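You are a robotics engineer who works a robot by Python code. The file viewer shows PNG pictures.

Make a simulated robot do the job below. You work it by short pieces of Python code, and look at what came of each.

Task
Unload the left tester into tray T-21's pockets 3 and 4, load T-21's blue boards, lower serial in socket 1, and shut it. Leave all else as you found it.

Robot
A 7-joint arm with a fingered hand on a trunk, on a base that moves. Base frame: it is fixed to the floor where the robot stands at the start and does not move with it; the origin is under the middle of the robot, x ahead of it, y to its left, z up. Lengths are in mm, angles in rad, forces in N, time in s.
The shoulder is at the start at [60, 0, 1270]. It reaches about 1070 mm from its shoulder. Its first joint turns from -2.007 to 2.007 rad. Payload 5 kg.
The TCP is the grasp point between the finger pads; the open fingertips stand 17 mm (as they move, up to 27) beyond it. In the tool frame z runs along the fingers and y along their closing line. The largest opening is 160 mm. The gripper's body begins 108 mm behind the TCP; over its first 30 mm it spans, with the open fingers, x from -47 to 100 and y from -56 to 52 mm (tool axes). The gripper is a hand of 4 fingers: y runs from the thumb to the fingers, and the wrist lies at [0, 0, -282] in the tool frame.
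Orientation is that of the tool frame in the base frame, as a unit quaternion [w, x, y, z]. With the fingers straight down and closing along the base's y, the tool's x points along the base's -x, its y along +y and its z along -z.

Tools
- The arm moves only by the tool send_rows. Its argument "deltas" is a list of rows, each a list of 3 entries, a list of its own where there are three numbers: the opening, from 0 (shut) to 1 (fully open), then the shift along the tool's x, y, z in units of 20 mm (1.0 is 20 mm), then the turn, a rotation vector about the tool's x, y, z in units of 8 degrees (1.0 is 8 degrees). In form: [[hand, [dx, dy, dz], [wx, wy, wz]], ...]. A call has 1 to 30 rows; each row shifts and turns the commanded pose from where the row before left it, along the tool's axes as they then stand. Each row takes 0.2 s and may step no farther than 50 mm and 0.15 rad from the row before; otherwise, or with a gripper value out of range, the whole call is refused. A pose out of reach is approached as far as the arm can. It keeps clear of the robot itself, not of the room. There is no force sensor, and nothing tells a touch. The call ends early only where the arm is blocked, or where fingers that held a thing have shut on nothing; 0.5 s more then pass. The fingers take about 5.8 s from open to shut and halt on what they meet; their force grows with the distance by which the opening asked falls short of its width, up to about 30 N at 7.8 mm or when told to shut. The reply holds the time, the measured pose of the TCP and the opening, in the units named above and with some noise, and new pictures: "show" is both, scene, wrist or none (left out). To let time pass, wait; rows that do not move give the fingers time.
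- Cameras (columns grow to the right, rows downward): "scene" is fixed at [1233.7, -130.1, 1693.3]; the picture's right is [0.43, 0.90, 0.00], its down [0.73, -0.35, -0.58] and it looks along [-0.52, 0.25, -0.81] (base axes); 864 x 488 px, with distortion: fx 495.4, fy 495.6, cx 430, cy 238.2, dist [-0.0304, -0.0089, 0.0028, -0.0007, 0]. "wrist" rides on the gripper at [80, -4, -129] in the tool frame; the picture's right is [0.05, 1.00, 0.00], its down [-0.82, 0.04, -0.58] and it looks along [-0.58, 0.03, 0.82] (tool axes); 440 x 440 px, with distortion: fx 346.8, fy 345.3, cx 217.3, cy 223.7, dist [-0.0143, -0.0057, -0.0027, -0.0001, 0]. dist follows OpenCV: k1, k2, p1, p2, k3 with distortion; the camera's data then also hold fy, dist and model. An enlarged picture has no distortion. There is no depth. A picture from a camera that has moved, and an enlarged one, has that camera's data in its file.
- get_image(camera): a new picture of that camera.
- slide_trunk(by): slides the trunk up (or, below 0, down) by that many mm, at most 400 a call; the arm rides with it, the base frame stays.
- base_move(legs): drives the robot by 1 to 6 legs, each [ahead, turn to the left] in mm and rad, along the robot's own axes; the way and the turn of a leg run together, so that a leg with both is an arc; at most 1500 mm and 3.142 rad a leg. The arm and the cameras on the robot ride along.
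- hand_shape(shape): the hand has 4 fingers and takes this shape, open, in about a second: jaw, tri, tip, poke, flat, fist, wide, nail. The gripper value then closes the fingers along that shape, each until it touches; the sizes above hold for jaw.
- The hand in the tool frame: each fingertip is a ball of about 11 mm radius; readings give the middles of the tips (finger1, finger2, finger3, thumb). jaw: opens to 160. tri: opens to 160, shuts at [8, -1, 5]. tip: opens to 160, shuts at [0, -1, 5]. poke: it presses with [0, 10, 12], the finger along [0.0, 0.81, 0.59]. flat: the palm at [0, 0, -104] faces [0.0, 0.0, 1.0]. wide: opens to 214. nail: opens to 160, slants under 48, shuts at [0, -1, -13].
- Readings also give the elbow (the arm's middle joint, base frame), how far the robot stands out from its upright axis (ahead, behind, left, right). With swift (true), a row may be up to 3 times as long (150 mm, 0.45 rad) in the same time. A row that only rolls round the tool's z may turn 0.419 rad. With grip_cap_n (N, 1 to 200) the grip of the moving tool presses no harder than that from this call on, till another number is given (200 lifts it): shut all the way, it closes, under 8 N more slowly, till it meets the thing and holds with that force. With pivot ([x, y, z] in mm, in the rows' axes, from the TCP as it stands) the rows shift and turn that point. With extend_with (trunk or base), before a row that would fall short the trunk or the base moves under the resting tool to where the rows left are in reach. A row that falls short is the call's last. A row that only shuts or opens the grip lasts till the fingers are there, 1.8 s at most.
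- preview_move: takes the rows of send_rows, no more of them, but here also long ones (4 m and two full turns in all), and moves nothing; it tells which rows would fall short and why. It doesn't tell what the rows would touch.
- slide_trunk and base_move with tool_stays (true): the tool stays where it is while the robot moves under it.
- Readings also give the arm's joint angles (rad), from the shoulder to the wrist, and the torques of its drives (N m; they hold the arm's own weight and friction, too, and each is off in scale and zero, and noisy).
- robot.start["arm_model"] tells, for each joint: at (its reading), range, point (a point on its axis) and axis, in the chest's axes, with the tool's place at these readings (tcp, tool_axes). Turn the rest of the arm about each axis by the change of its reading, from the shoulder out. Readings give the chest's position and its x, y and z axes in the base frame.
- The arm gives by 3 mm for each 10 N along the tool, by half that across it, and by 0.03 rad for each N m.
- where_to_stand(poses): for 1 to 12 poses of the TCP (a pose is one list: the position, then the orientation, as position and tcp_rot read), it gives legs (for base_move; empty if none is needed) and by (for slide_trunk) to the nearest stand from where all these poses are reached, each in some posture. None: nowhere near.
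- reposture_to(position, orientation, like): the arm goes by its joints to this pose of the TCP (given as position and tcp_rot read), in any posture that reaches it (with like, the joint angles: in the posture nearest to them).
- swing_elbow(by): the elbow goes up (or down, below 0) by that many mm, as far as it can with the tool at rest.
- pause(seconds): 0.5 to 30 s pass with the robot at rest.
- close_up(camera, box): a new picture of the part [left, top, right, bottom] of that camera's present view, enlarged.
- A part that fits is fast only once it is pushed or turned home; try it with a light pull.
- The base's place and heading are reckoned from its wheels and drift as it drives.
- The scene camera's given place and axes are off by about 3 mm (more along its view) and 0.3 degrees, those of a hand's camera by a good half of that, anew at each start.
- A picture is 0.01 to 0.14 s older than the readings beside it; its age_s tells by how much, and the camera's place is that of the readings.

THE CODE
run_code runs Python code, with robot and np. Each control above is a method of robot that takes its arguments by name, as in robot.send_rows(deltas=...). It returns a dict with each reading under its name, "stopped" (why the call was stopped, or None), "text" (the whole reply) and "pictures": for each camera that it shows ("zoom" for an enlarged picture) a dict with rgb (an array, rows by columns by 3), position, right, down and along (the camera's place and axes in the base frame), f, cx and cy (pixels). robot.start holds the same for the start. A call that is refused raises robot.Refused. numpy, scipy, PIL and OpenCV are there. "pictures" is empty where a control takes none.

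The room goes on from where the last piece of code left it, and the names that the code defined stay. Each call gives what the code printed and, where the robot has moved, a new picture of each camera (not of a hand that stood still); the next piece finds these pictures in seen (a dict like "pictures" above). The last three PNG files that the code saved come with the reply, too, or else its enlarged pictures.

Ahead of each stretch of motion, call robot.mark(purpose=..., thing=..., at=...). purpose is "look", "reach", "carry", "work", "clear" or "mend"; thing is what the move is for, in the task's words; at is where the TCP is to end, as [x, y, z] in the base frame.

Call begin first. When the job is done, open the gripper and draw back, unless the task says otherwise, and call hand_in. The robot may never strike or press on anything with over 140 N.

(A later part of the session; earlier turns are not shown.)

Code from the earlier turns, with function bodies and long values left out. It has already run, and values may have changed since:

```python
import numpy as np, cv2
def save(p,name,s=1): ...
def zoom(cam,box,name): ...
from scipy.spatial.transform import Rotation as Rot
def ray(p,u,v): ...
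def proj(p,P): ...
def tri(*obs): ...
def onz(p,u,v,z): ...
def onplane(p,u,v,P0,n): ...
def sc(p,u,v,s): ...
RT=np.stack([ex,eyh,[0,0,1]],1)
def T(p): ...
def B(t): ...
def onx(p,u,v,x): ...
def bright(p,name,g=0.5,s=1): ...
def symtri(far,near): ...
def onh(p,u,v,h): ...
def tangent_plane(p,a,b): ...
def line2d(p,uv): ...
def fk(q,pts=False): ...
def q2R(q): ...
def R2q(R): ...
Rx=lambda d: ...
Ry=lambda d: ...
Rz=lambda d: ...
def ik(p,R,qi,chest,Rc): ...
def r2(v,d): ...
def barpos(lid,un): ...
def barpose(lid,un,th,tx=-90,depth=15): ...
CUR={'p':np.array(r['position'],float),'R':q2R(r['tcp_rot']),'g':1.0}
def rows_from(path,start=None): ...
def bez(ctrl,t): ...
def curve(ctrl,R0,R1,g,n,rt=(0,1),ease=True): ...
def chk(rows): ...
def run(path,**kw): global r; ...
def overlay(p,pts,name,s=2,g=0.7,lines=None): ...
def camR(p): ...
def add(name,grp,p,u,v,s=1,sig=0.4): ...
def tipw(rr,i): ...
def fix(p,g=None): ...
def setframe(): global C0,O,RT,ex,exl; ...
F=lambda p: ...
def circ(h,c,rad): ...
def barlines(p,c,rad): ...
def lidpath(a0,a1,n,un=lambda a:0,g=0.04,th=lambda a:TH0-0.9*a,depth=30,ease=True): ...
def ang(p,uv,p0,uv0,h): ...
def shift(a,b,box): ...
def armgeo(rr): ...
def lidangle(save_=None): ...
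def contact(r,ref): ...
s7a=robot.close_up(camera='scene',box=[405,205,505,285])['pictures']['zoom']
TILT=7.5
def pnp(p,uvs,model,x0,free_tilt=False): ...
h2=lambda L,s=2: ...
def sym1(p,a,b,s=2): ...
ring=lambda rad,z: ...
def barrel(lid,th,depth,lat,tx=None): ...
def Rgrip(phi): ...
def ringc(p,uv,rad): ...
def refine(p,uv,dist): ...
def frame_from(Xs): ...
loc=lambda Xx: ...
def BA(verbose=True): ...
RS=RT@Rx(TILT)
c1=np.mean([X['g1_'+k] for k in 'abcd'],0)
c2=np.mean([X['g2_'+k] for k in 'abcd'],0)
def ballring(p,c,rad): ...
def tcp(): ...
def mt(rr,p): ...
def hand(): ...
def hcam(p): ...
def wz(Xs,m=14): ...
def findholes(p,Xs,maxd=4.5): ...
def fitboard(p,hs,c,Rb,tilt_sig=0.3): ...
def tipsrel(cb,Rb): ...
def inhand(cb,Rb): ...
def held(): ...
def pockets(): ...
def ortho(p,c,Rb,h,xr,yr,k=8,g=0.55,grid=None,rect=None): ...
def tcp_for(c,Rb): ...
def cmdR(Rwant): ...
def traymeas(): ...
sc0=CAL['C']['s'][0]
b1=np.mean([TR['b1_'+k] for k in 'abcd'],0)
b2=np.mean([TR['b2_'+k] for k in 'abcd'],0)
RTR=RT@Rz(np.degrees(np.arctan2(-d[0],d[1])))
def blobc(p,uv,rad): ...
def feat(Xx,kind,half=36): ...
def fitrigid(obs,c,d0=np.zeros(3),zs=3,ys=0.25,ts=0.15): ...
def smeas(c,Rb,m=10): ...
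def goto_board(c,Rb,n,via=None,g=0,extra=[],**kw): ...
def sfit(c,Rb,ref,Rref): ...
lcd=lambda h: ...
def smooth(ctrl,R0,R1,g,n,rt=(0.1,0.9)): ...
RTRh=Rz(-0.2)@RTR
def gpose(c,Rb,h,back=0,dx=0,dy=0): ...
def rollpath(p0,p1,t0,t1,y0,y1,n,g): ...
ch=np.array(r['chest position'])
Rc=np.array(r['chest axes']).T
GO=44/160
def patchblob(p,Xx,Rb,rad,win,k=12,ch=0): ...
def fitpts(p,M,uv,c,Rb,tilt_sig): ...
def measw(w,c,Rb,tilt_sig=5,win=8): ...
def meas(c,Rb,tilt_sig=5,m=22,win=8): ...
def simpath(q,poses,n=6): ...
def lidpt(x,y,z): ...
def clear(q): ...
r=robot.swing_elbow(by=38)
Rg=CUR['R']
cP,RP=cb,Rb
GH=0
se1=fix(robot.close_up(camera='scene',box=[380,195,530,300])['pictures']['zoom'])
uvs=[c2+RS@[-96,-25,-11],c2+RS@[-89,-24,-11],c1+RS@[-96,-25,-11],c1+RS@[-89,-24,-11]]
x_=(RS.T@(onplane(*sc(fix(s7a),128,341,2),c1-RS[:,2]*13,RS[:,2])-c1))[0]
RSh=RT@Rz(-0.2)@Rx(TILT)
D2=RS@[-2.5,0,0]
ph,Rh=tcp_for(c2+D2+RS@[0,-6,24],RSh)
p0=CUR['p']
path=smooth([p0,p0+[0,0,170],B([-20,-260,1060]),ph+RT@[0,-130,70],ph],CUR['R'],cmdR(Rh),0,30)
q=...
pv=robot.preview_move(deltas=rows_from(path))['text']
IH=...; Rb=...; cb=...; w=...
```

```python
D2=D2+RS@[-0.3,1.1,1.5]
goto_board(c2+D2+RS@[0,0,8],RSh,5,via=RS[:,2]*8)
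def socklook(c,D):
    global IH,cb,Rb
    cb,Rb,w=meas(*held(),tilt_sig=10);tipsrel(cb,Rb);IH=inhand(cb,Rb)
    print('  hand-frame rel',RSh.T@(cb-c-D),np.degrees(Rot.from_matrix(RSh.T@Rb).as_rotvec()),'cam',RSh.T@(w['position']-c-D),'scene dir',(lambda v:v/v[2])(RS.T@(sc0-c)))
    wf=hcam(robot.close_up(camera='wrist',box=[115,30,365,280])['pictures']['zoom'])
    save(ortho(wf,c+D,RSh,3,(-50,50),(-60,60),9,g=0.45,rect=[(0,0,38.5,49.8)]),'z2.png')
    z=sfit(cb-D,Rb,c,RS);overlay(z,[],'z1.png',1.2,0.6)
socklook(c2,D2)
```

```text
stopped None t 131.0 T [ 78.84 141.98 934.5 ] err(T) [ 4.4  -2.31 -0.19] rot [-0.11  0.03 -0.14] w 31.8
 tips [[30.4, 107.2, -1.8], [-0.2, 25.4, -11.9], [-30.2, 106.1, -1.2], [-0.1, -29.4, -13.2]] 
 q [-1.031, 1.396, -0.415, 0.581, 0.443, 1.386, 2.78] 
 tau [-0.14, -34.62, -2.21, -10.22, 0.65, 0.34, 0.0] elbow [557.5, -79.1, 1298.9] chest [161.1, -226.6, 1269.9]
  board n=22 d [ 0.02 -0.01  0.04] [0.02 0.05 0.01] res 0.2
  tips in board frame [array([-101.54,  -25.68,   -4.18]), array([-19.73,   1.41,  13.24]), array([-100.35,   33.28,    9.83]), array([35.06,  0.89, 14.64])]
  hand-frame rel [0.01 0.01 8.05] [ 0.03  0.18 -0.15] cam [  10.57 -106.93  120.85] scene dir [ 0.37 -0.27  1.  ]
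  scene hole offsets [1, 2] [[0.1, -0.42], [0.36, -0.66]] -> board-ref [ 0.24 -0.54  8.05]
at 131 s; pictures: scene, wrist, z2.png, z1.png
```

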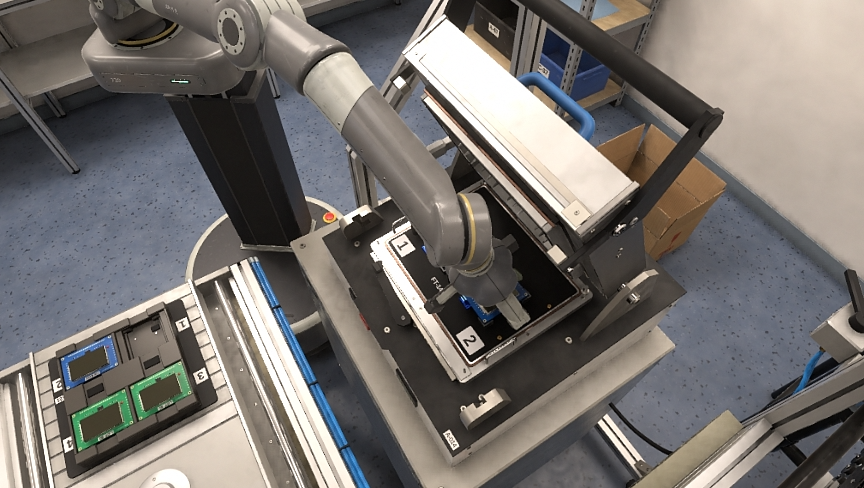

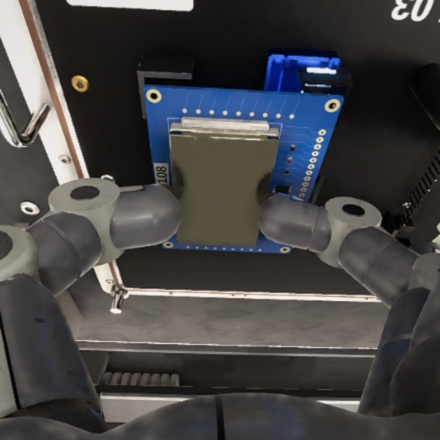

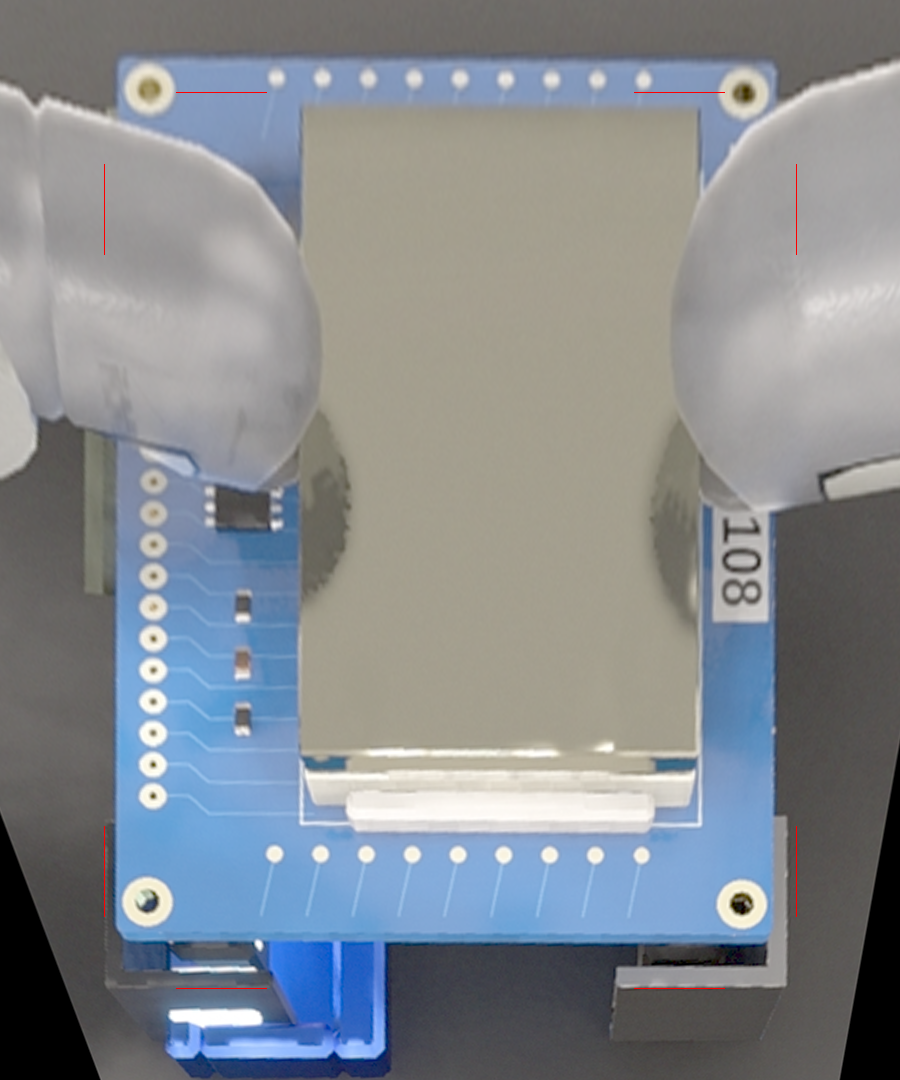

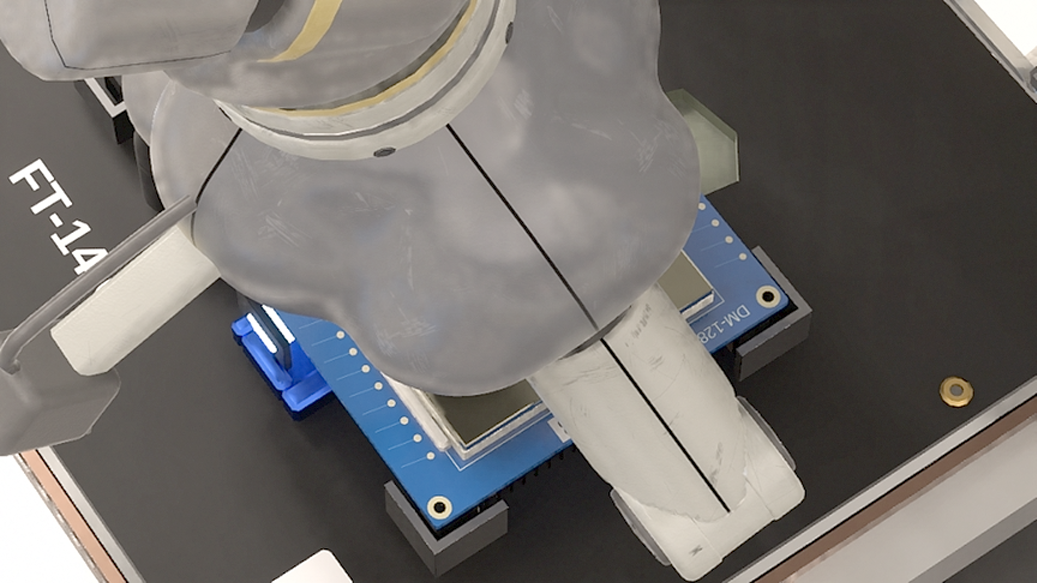

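```python
D2=D2+RS@[-0.6,0.75,-1.2]
p0=CUR['p'];Rg=CUR['R']
run([(p0+RS@np.array(d),Rg,0) for d in ([-0.5,0.6,-1.8],[-0.6,0.75,-3.6])])
socklook(c2,D2)
```

```text
stopped None t 131.6 T [ 75.28 143.56 932.4 ] err(T) [ 1.44 -1.95  1.19] rot [-0.26  0.2  -0.11] w 31.8
 tips [[30.4, 107.2, -1.8], [-0.2, 25.4, -11.9], [-30.2, 106.1, -1.2], [-0.1, -29.4, -13.2]] 
 q [-1.033, 1.398, -0.414, 0.588, 0.445, 1.381, 2.782] 
 tau [-0.22, -33.2, -1.53, -10.25, 0.75, 0.18, 0.04] elbow [557.6, -77.3, 1301.7] chest [160.9, -226.6, 1269.9]
  board n=22 d [-0. -0.  0.] [-0.  0.  0.] res 0.17
  tips in board frame [array([-101.54,  -25.67,   -4.19]), array([-19.73,   1.42,  13.24]), array([-100.35,   33.29,    9.82]), array([35.06,  0.89, 14.65])]
  hand-frame rel [0.   0.   5.68] [-0.12  0.35 -0.13] cam [  10.92 -106.63  118.72] scene dir [ 0.37 -0.27  1.  ]
  scene hole offsets [1, 2] [[-1.23, -0.14], [-0.94, -0.29]] -> board-ref [-1.08 -0.2   5.68]
at 132 s; pictures: scene, wrist, z2.png, z1.png
```

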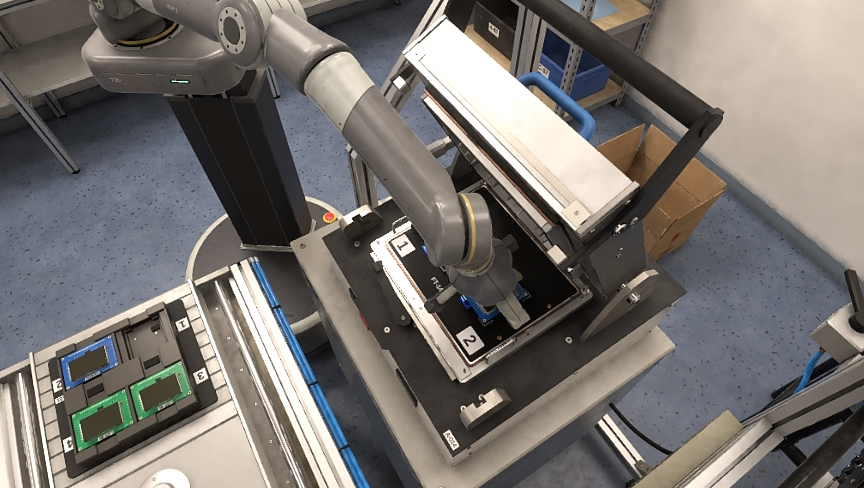

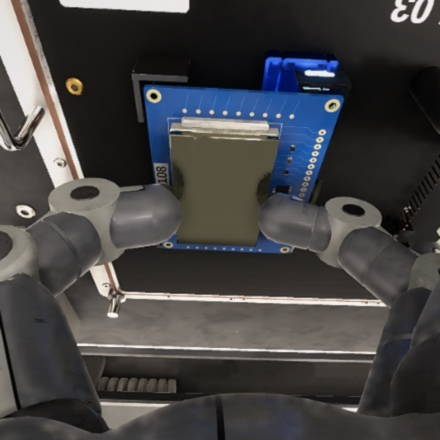

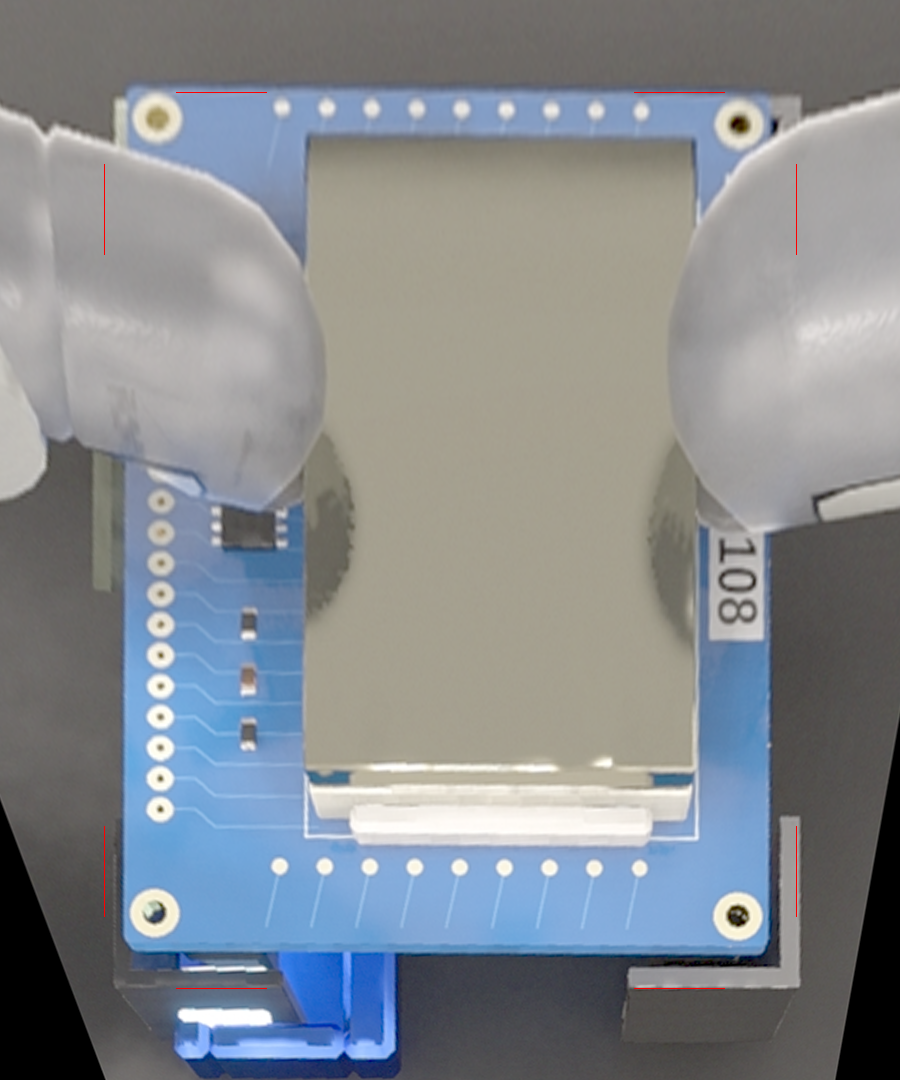

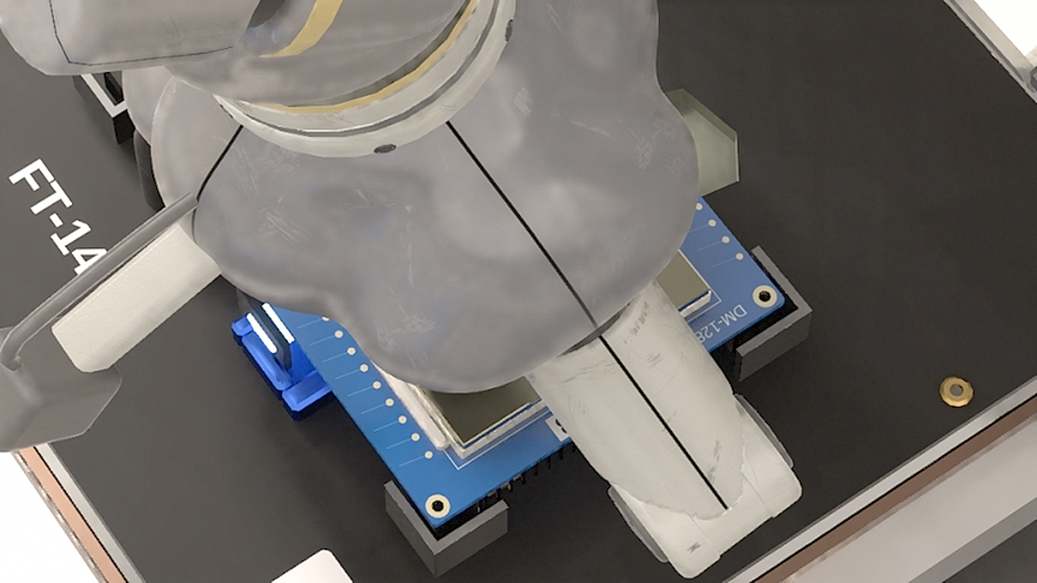

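```python
D2=D2+RS@[0.8,0.45,-0.8]
p0=CUR['p'];Rg=CUR['R']
run([(p0+RS@np.array(d),Rg,0) for d in ([0.55,0.35,-1.2],[0.55,0.35,-3.2],[0.55,0.35,-5.2],[0.55,0.35,-6.8])])
socklook(c2,D2);z=sfit(c2,RS,c2,RS)
```

```text
stopped None t 132.7 T [ 76.02 145.9  926.6 ] err(T) [ 1.64 -0.85  2.08] rot [-0.41  0.56 -0.21] w 31.1
 tips [[29.9, 110.4, -3.7], [-0.2, 25.4, -11.9], [-29.8, 105.1, -1.3], [-0.1, -29.4, -13.2]] 
 q [-1.028, 1.424, -0.417, 0.543, 0.436, 1.401, 2.794] 
 tau [0.11, -31.88, -2.22, -8.89, 0.27, -0.15, -0.24] elbow [559.9, -77.7, 1291.2] chest [160.6, -226.6, 1270.0]
  board n=22 d [-0.24  0.09 -0.36] [ 0.02 -0.82 -0.2 ] res 0.15
  tips in board frame [array([-104.43,  -26.09,   -0.38]), array([-19.3 ,   1.26,  13.87]), array([-99.07,  32.44,  11.58]), array([35.51,  0.93, 14.49])]
  hand-frame rel [-0.51 -0.   -0.63] [-0.24 -0.13 -0.48] cam [  11.05 -106.47  112.96] scene dir [ 0.37 -0.27  1.  ]
  scene hole offsets [1, 2] [[-0.54, 1.34], [-0.14, 1.03]] -> board-ref [-0.84  1.19 -0.64]
  scene hole offsets [1, 2] [[-0.28, 0.73], [-1.03, 0.58]] -> board-ref [-0.66  0.66 -0.  ]
at 133 s; pictures: scene, wrist, z2.png, z1.png
```

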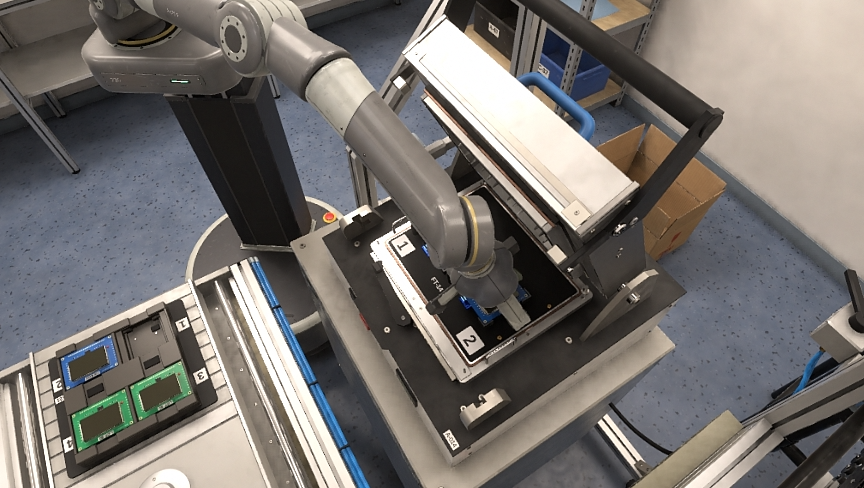

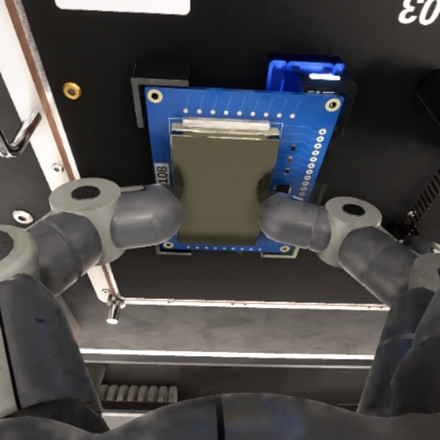

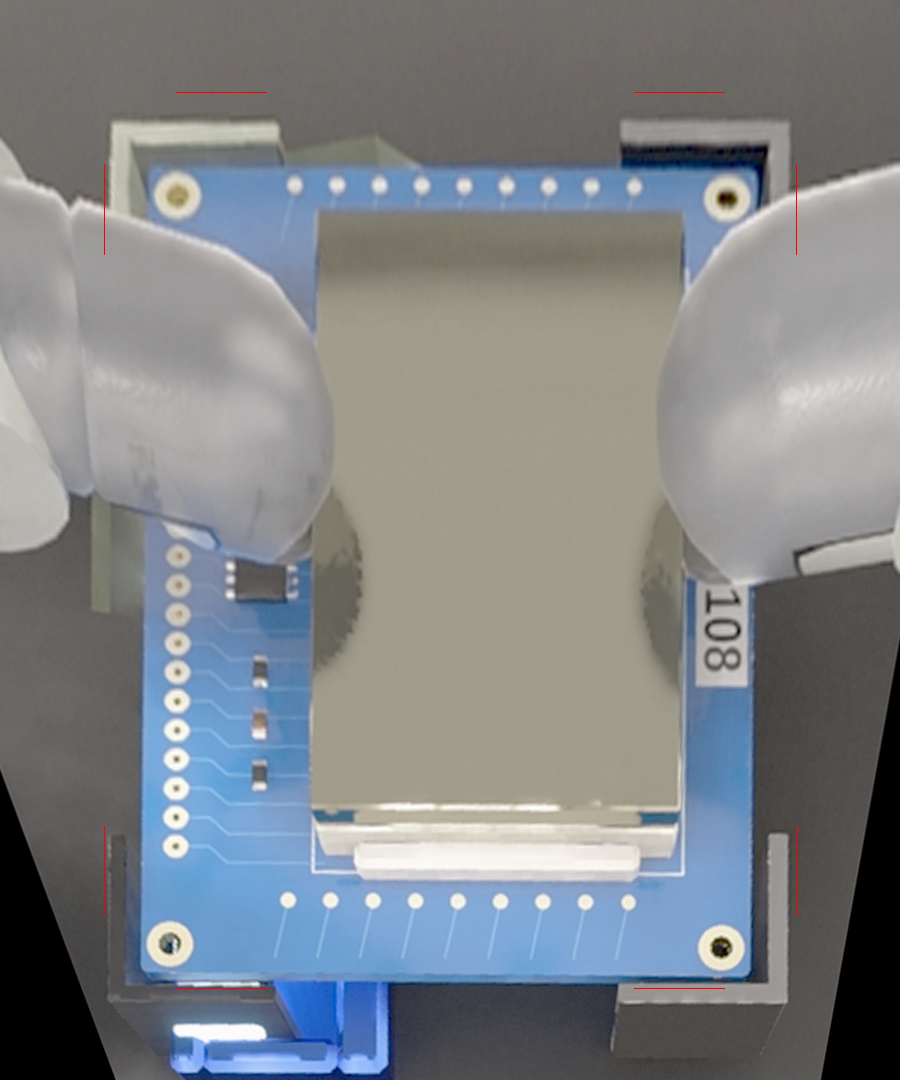

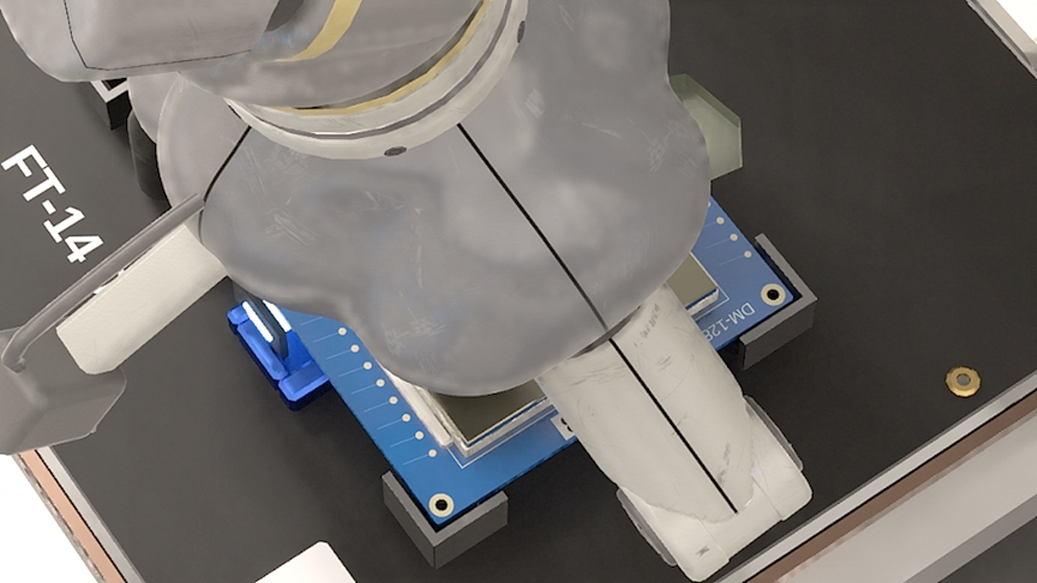

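```python
p0=CUR['p'];Rg=CUR['R'];pc=p0+RS@[0,-12,30]
robot.mark(purpose='clear',thing='blue board SN 6108 in socket 2',at=[float(x) for x in pc])
run([(p0,Rg,GO),(p0+RS@[0,-0.5,5],Rg,GO),(p0+RS@[0,-4,16],Rg,GO),(pc,Rg,GO)],grip_cap_n=200)
cb,Rb,w=meas(c2+D2,RSh)
z=sfit(c2,RS,c2,RS)
save(ortho(w,cb,Rb,3,(-50,50),(-60,60),7,g=0.45,rect=[(0,0,38.5,49.8)]),'z2.png')
```

```text
stopped None t 134.8 T [ 77.33 130.38 952.8 ] err(T) [ 2.94 -0.55  0.1 ] rot [ 0.13 -0.2  -0.27] w 41.9
 tips [[29.8, 125.3, -14.8], [-0.2, 32.8, -10.8], [-30.3, 124.6, -14.6], [-0.5, -34.6, -14.5]] 
 q [-1.026, 1.337, -0.408, 0.661, 0.445, 1.377, 2.747] 
 tau [0.64, -33.42, -2.42, -9.8, 0.79, 0.39, 0.09] elbow [557.5, -82.3, 1326.7] chest [160.8, -226.4, 1269.9]
  board n=21 d [-1.3  -0.24  0.68] [-0.17 -0.06 -0.58] res 0.14
  scene hole offsets [1, 2] [[0.07, 0.02], [-0.86, 0.04]] -> board-ref [-0.4   0.03 -0.  ]
at 135 s; pictures: scene, wrist, z2.png
```

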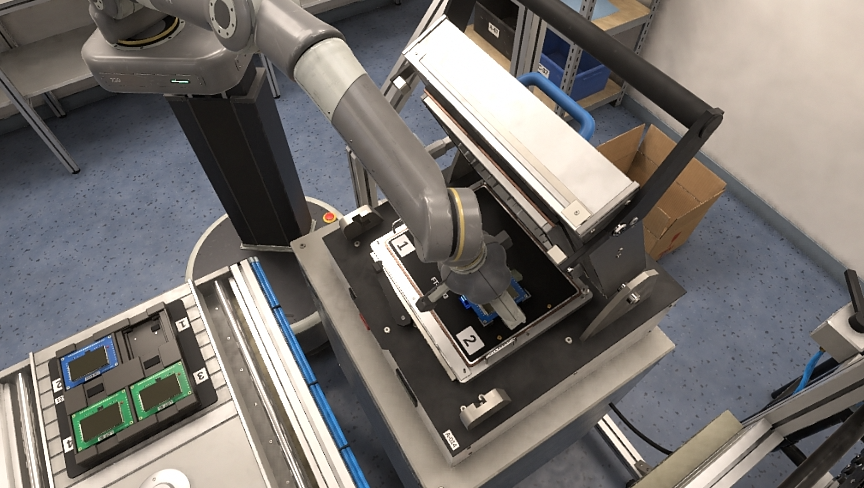

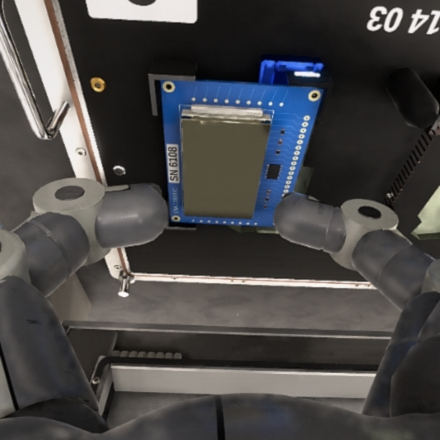

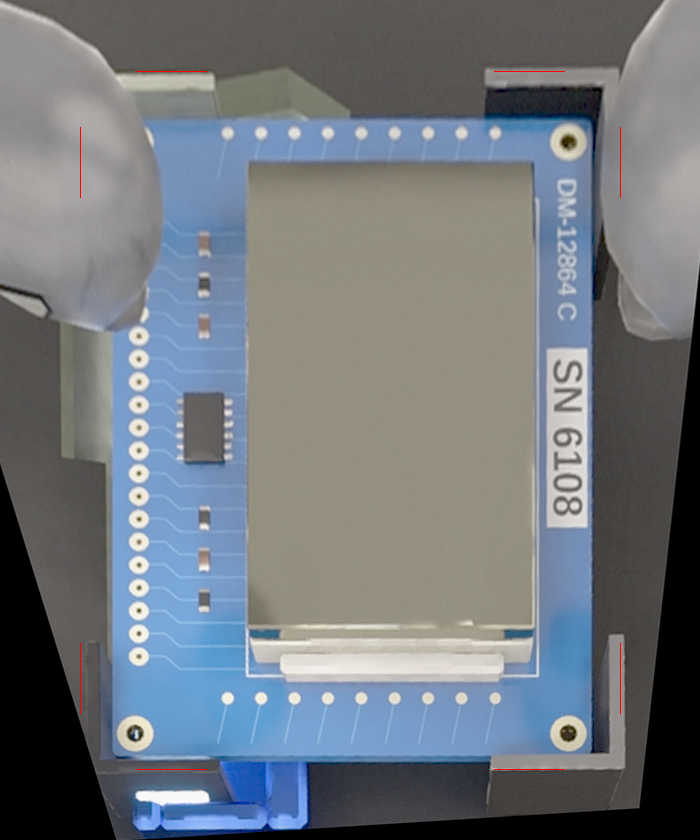

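```python
cB2=cP+(b2-b1)+RTR@[-2.1,0,0]
p1,R1=gpose(cB2,RTRh,26);p0=CUR['p']
robot.mark(purpose='reach',thing='blue board SN 6103 in pocket 2',at=[float(x) for x in gpose(cB2,RTRh,13.6)[0]])
path=smooth([p0,p0+RT@[0,-130,70],B([-20,-300,1050]),p1+[0,0,160],p1],CUR['R'],R1,GO,25);print(chk(rows_from(path)))
run(path)
cb,Rb,w=meas(cB2,RTRh);tipsrel(cb,Rb);cP,RP=cb,Rb
pg,Rg=gpose(cP,RP,13.4,dx=-0.4,dy=-1.0);Rg=cmdR(Rg)
run(curve([CUR['p'],pg+[0,0,6],pg],CUR['R'],Rg,GO,3,rt=(0,.6)))
cb,Rb,w=meas(cP,RP);tipsrel(cb,Rb);overlay(w,[],'z1.png',1.6,0.6)
z=sfit(c2,RS,c2,RS);overlay(z,[],'z2.png',1.2,0.6)
```

```text
(np.float64(48.2174291696203), np.float64(0.008948879930384493))
stopped None t 140.0 T [-244.41 -534.98  837.5 ] err(T) [-0.33  0.19 -0.6 ] rot [ 0.23  0.05 -0.36] w 41.9
 tips [[29.8, 125.3, -14.8], [-0.2, 32.8, -10.8], [-30.3, 124.6, -14.6], [-0.5, -34.6, -14.5]] 
 q [-0.119, 1.107, -0.415, 1.559, 0.499, 1.016, 1.541] 
 tau [-0.63, -27.75, -4.23, -5.99, 0.08, 0.52, 0.02] elbow [539.3, -410.8, 1411.9] chest [160.9, -227.0, 1269.9]
  board n=21 d [ 0.61 -0.7   0.05] [-0.03 -0.04 -0.07] res 0.17
  tips in board frame [array([-120.06,  -27.99,   20.27]), array([-27.4 ,   1.56,  23.91]), array([-119.04,   30.17,   35.38]), array([40.  ,  0.57, 27.46])]
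stopped None t 141.0 T [-243.5  -535.88  826.5 ] err(T) [0.38 1.   0.95] rot [-0.03 -0.41 -0.07] w 42.4
 tips [[29.8, 125.3, -14.8], [-0.2, 32.8, -10.8], [-30.3, 124.6, -14.6], [-0.5, -34.6, -14.5]] 
 q [-0.112, 1.127, -0.405, 1.548, 0.517, 0.991, 1.531] 
 tau [0.49, -27.61, -3.96, -5.53, 0.13, 0.37, -0.13] elbow [541.8, -411.1, 1401.3] chest [160.7, -226.8, 1269.9]
  board n=22 d [-1.31 -0.88  0.38] [-0.15 -0.08  0.07] res 0.25
  tips in board frame [array([-118.3 ,  -29.9 ,    6.54]), array([-25.94,   0.51,  10.73]), array([-117.92,   28.37,   21.29]), array([41.43,  0.13, 14.82])]
  scene hole offsets [0, 1, 2, 3] [[0.07, 0.57], [0.09, 0.01], [-0.85, 0.01], [-0.85, 0.59]] -> board-ref [-0.39  0.3  -0.  ]
at 141 s; pictures: scene, wrist, z1.png, z2.png
```

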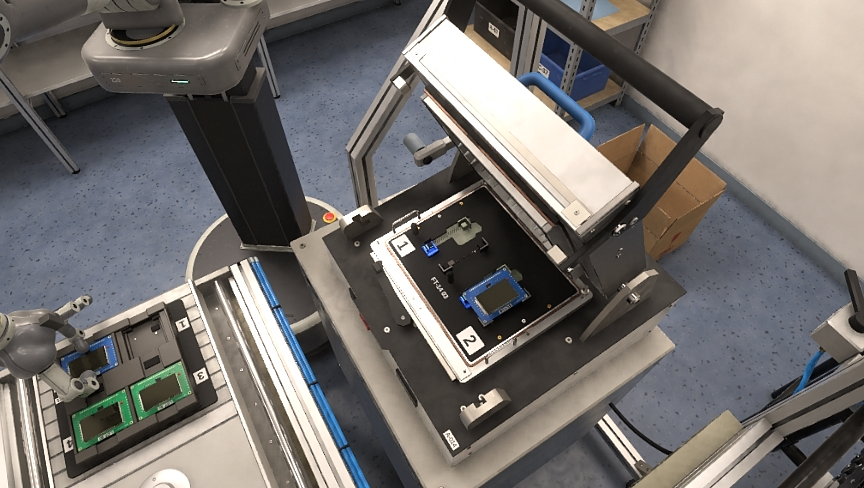

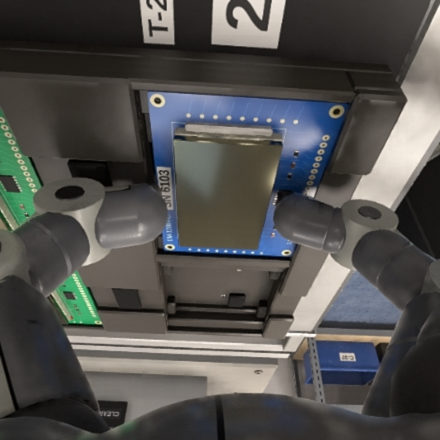

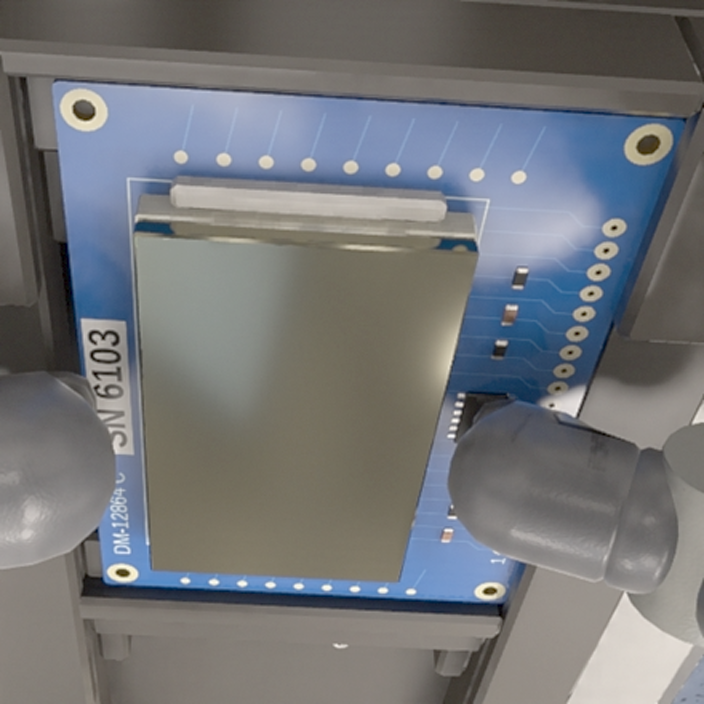

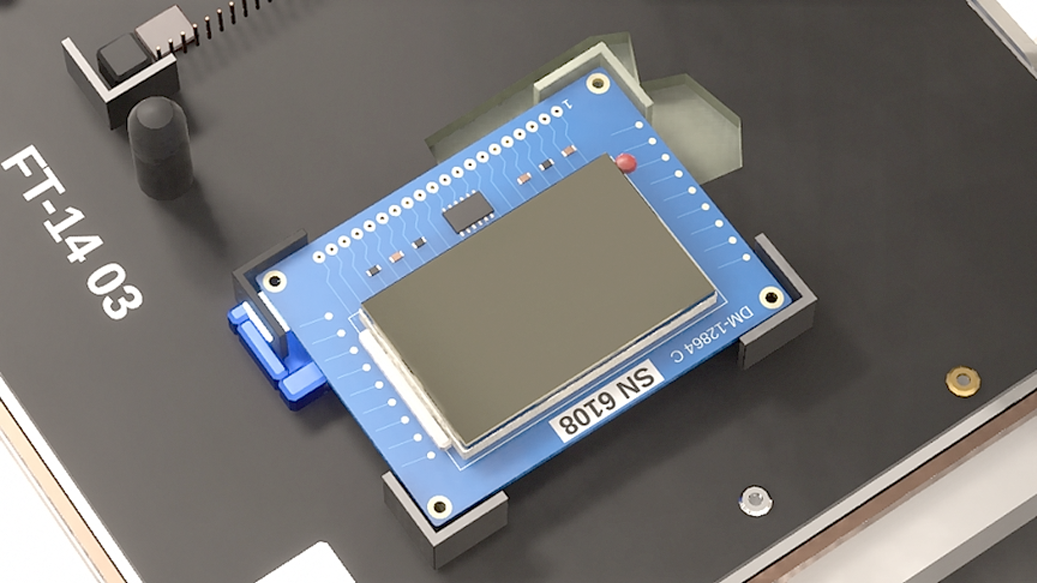

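```python
p0=CUR['p'];Rg=CUR['R']
run([(p0,Rg,0)],grip_cap_n=4.5)
cb,Rb,w=meas(cb,Rb);tipsrel(cb,Rb);IH=inhand(cb,Rb);cP,RP=cb,Rb;w_a=w
robot.mark(purpose='carry',thing='blue board SN 6103 to socket 1',at=[float(x) for x in gpose(c1,RS,14)[0]])
if r['width']<36:
    run([(p0+RT@[0.08*h,0,h],Rg,0) for h in (1,3,6,9,11)])
    cb,Rb,w=meas(*held(),tilt_sig=10);tipsrel(cb,Rb);IH=inhand(cb,Rb)
    print(RT.T@(cb-cP),np.degrees(Rot.from_matrix(RP.T@Rb).as_rotvec()))
overlay({'rgb':np.hstack([w_a['rgb'],w['rgb']])},[],'z1.png',1.6,0.6)
```

```text
stopped None t 142.3 T [-243.81 -535.95  826.9 ] err(T) [0.07 0.93 1.35] rot [-0.03 -0.41 -0.07] w 32.5
 tips [[30.4, 111.4, -5.4], [0.1, 26.3, -13.0], [-29.3, 112.6, -5.3], [0.0, -29.9, -14.3]] 
 q [-0.112, 1.127, -0.405, 1.548, 0.517, 0.99, 1.531] 
 tau [-0.31, -27.07, -4.04, -5.85, 0.15, 0.31, -0.01] elbow [541.8, -411.1, 1401.3] chest [160.7, -226.8, 1269.9]
  board n=22 d [ 1.54  0.03 -0.45] [0.04 0.04 0.17] res 0.18
  tips in board frame [array([-105.97,  -27.8 ,   -2.23]), array([-21.  ,  -0.26,  13.25]), array([-107.33,   30.06,   12.46]), array([35.18, -0.44, 14.95])]
stopped None t 143.8 T [-242.46 -537.5   835.9 ] err(T) [ 0.54 -0.61 -0.65] rot [-0.03 -0.41 -0.07] w 31.4
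 tips [[29.5, 109.5, -4.3], [0.1, 25.6, -12.5], [-30.3, 108.8, -3.6], [0.5, -29.3, -14.0]] 
 q [-0.115, 1.107, -0.412, 1.555, 0.504, 1.005, 1.532] 
 tau [-0.25, -27.7, -4.22, -6.66, 0.01, 0.58, -0.02] elbow [540.6, -411.1, 1412.3] chest [160.8, -226.8, 1269.9]
  board n=22 d [-0.19  0.15 -1.12] [ 0.25 -2.71 -0.44] res 0.15
  tips in board frame [array([-103.64,  -27.61,    3.07]), array([-19.43,  -0.38,  14.83]), array([-102.87,   30.56,   16.94]), array([35.49, -0.67, 13.99])]
[0.69 0.15 9.88] [ 0.25 -2.71 -0.44]
at 144 s; pictures: scene, wrist, z1.png
```

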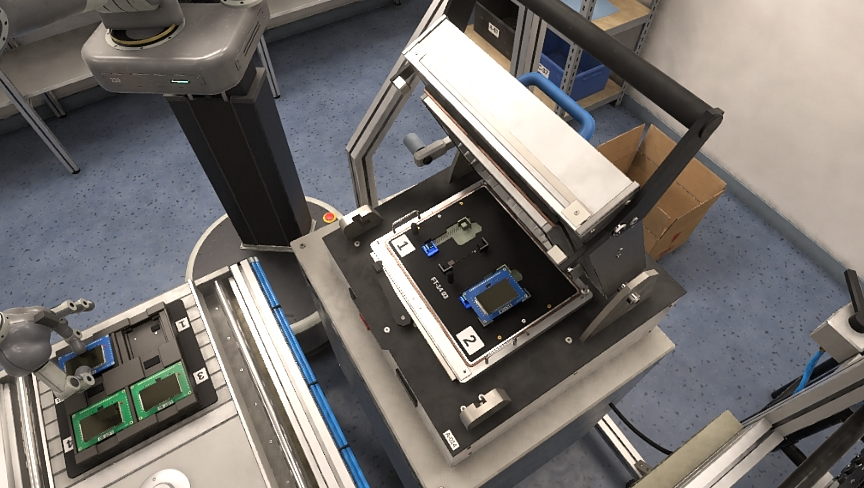

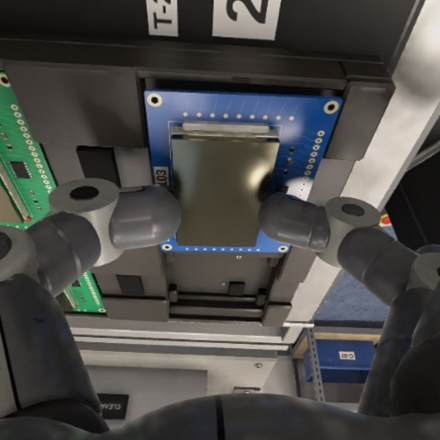

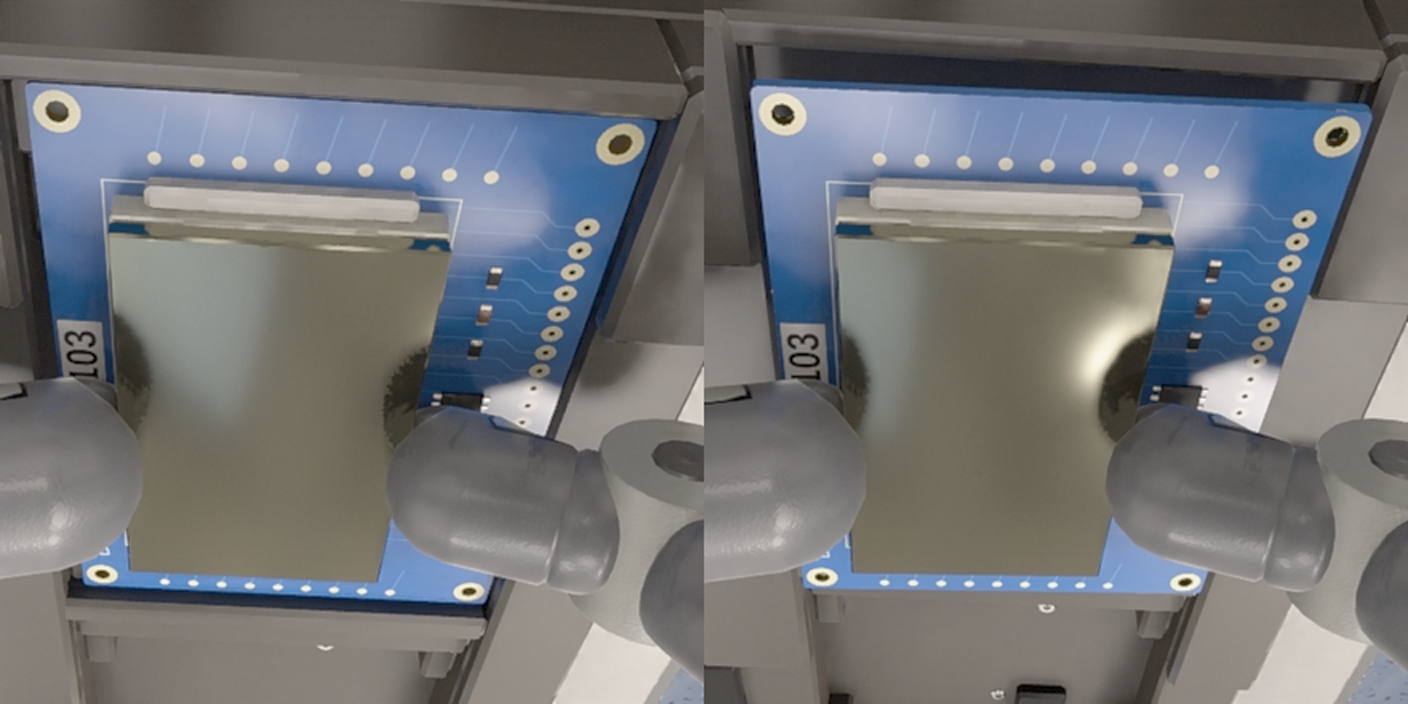

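```python
print(CUR, IH)
print(T(c1), T(c2), RS.T@D2)
```

```text
{'p': array([ 660.2 , -564.44,  836.55]), 'R': array([[ 0.1 , -0.99, -0.02],
       [-0.96, -0.1 ,  0.24],
       [-0.25, -0.  , -0.97]]), 'g': 0} (array([3.31, 5.59, 1.17]), array([[-0.  , -0.97, -0.24],
       [-1.  , -0.01,  0.04],
       [-0.04,  0.24, -0.97]]))
[-56.33 140.77 922.93] [ 71.49 140.71 922.86] [-2.6  2.3 -0.5]
at 144 s; pictures: none, as the robot has not moved
```

```python
from PIL import Image
s=robot.get_image(camera='scene')['pictures']['scene']
w=robot.get_image(camera='wrist')['pictures']['wrist']
Image.fromarray(s['rgb']).resize((1728,976),Image.LANCZOS).save('a.png')
Image.fromarray(w['rgb']).resize((880,880),Image.LANCZOS).save('b.png')
cb,Rb=held();print(T(cb));tipsrel(cb,Rb)
D1=RS@np.array([-2,0.5,0])
ph,Rh=tcp_for(c1+D1+RS@np.array([-12,-4,36]),RSh)
p0=CUR['p']
path=smooth([p0,p0+[0,0,170],B([-60,-260,1060]),ph+RT@np.array([0,-130,70]),ph],CUR['R'],cmdR(Rh),0,30)
for p,R,g in path: print(np.round(T(p)))
rows=rows_from(path);print(chk(rows))
print(robot.preview_move(deltas=rows)['text'])
```

```text
[-248.58 -539.81  834.56]
  tips in board frame [array([-103.64,  -27.61,    3.07]), array([-19.43,  -0.38,  14.83]), array([-102.87,   30.56,   16.94]), array([35.49, -0.67, 13.99])]
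[-243. -537.  842.]
[-243. -536.  851.]
[-241. -534.  864.]
[-238. -529.  881.]
[-233. -521.  899.]
[-226. -508.  918.]
[-216. -491.  936.]
[-205. -469.  953.]
[-192. -445.  968.]
[-179. -417.  982.]
[-166. -386.  993.]
[-153. -354. 1002.]
[-140. -319. 1010.]
[-128. -284. 1016.]
[-116. -248. 1020.]
[-106. -211. 1022.]
[ -97. -174. 1023.]
[ -89. -137. 1022.]
[ -82. -102. 1020.]
[ -77.  -67. 1017.]
[ -72.  -34. 1012.]
[ -69.   -3. 1006.]
[ -67.   26. 1000.]
[-66.  52. 993.]
[-65.  74. 986.]
[-65.  94. 979.]
[-65. 110. 972.]
[-65. 122. 967.]
[-65. 131. 963.]
[-65. 135. 960.]
(np.float64(38.32107188222813), np.float64(0.008316382911596044))
every row is in reach
fingertips at the last pose, as now bent (base frame): [[664.0, 81.0, 958.0], [746.0, 115.0, 972.0], [660.0, 136.0, 980.0], [801.0, 121.0, 972.0]]
at 144 s; pictures: scene, wrist, a.png, b.png
```

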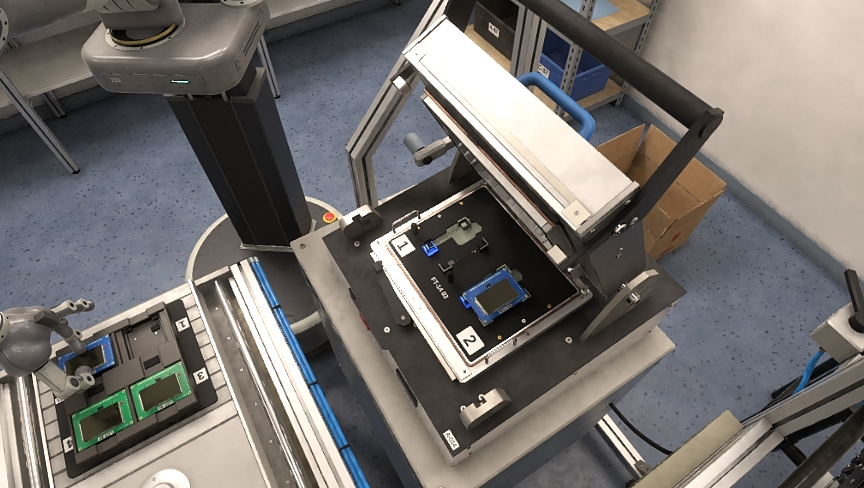

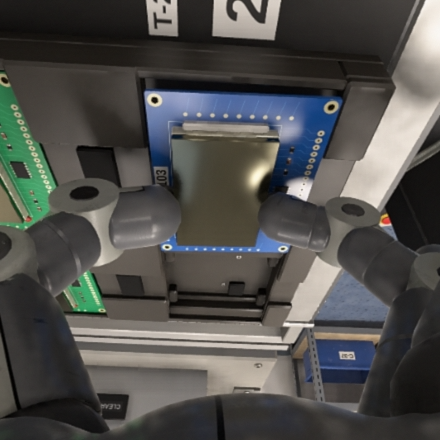

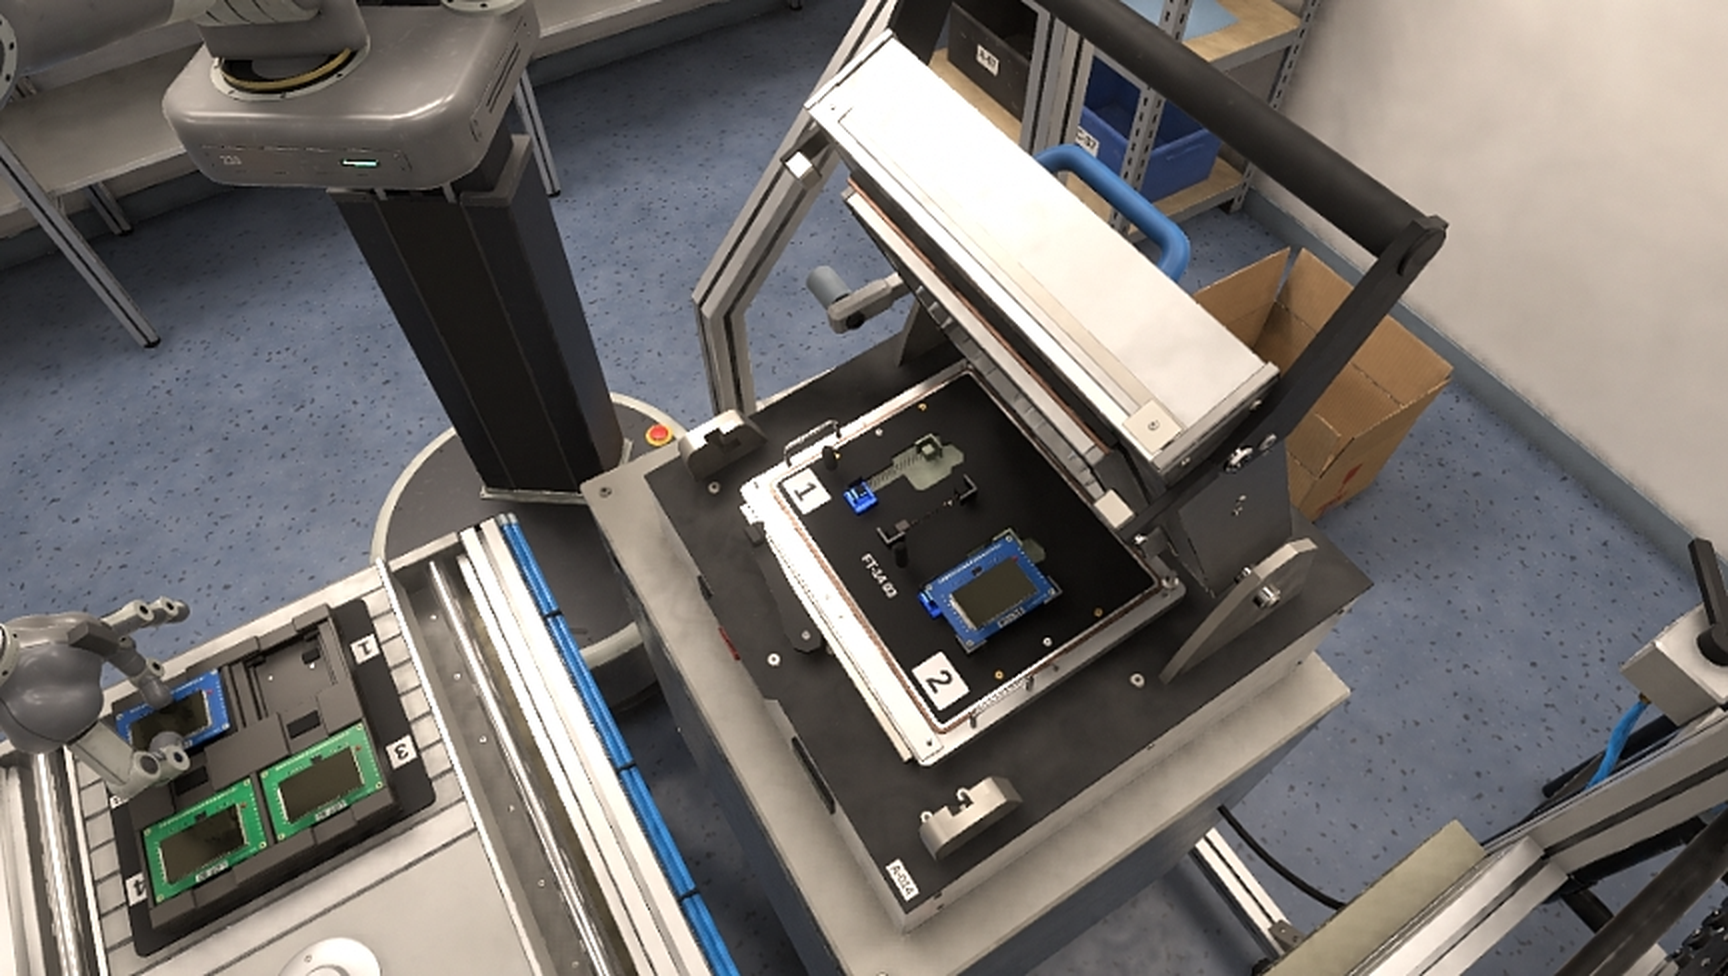

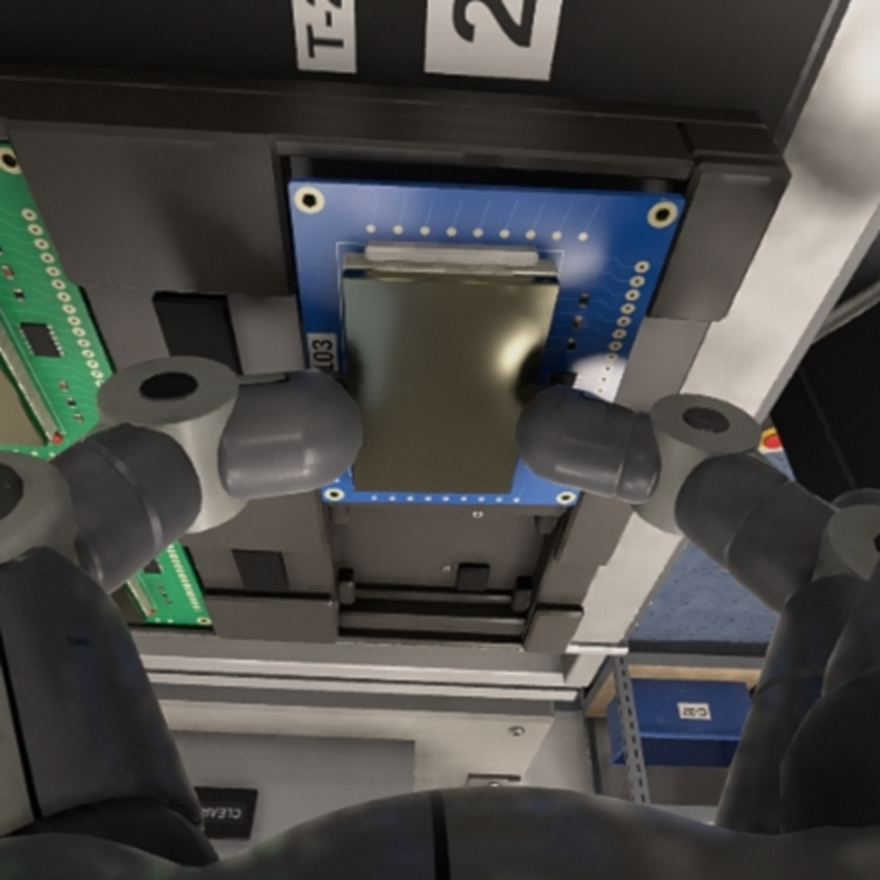

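```python
robot.mark(purpose='carry',thing='blue board SN 6103 to socket 1',at=[float(v) for v in tcp_for(c1+D1,RSh)[0]])
run(path,show='none')
socklook(c1,D1)
```

```text
stopped None t 150.3 T [-63.43 135.12 958.5 ] err(T) [ 1.25 -0.19 -1.76] rot [ 0.04 -0.02 -0.26] w 31.1
 tips [[30.7, 110.0, -3.0], [0.6, 25.2, -12.4], [-30.4, 110.1, -3.8], [-0.4, -30.2, -12.1]] 
 q [-1.187, 0.967, -0.353, 1.412, 0.602, 1.058, 2.628] 
 tau [0.18, -29.41, -2.64, -8.94, 0.81, 0.37, -0.04] elbow [487.1, -55.5, 1458.8] chest [160.8, -226.6, 1269.9]
  board n=22 d [ 0.35  0.02 -0.06] [0.08 2.43 0.59] res 0.15
  tips in board frame [array([-104.8 ,  -27.41,   -2.8 ]), array([-19.99,  -0.64,  13.82]), array([-104.84,   31.67,   12.79]), array([35.41,  0.31, 13.91])]
  hand-frame rel [-11.64  -4.    35.97] [0.16 2.78 0.39] cam [   4.69 -112.38  148.01] scene dir [ 0.53 -0.27  1.  ]
  scene hole offsets [1, 2, 3] [[1.74, -0.71], [1.9, -0.66], [1.86, -0.81]] -> board-ref [-9.83 -4.68 35.88]
at 150 s; pictures: scene, wrist, z2.png, z1.png
```

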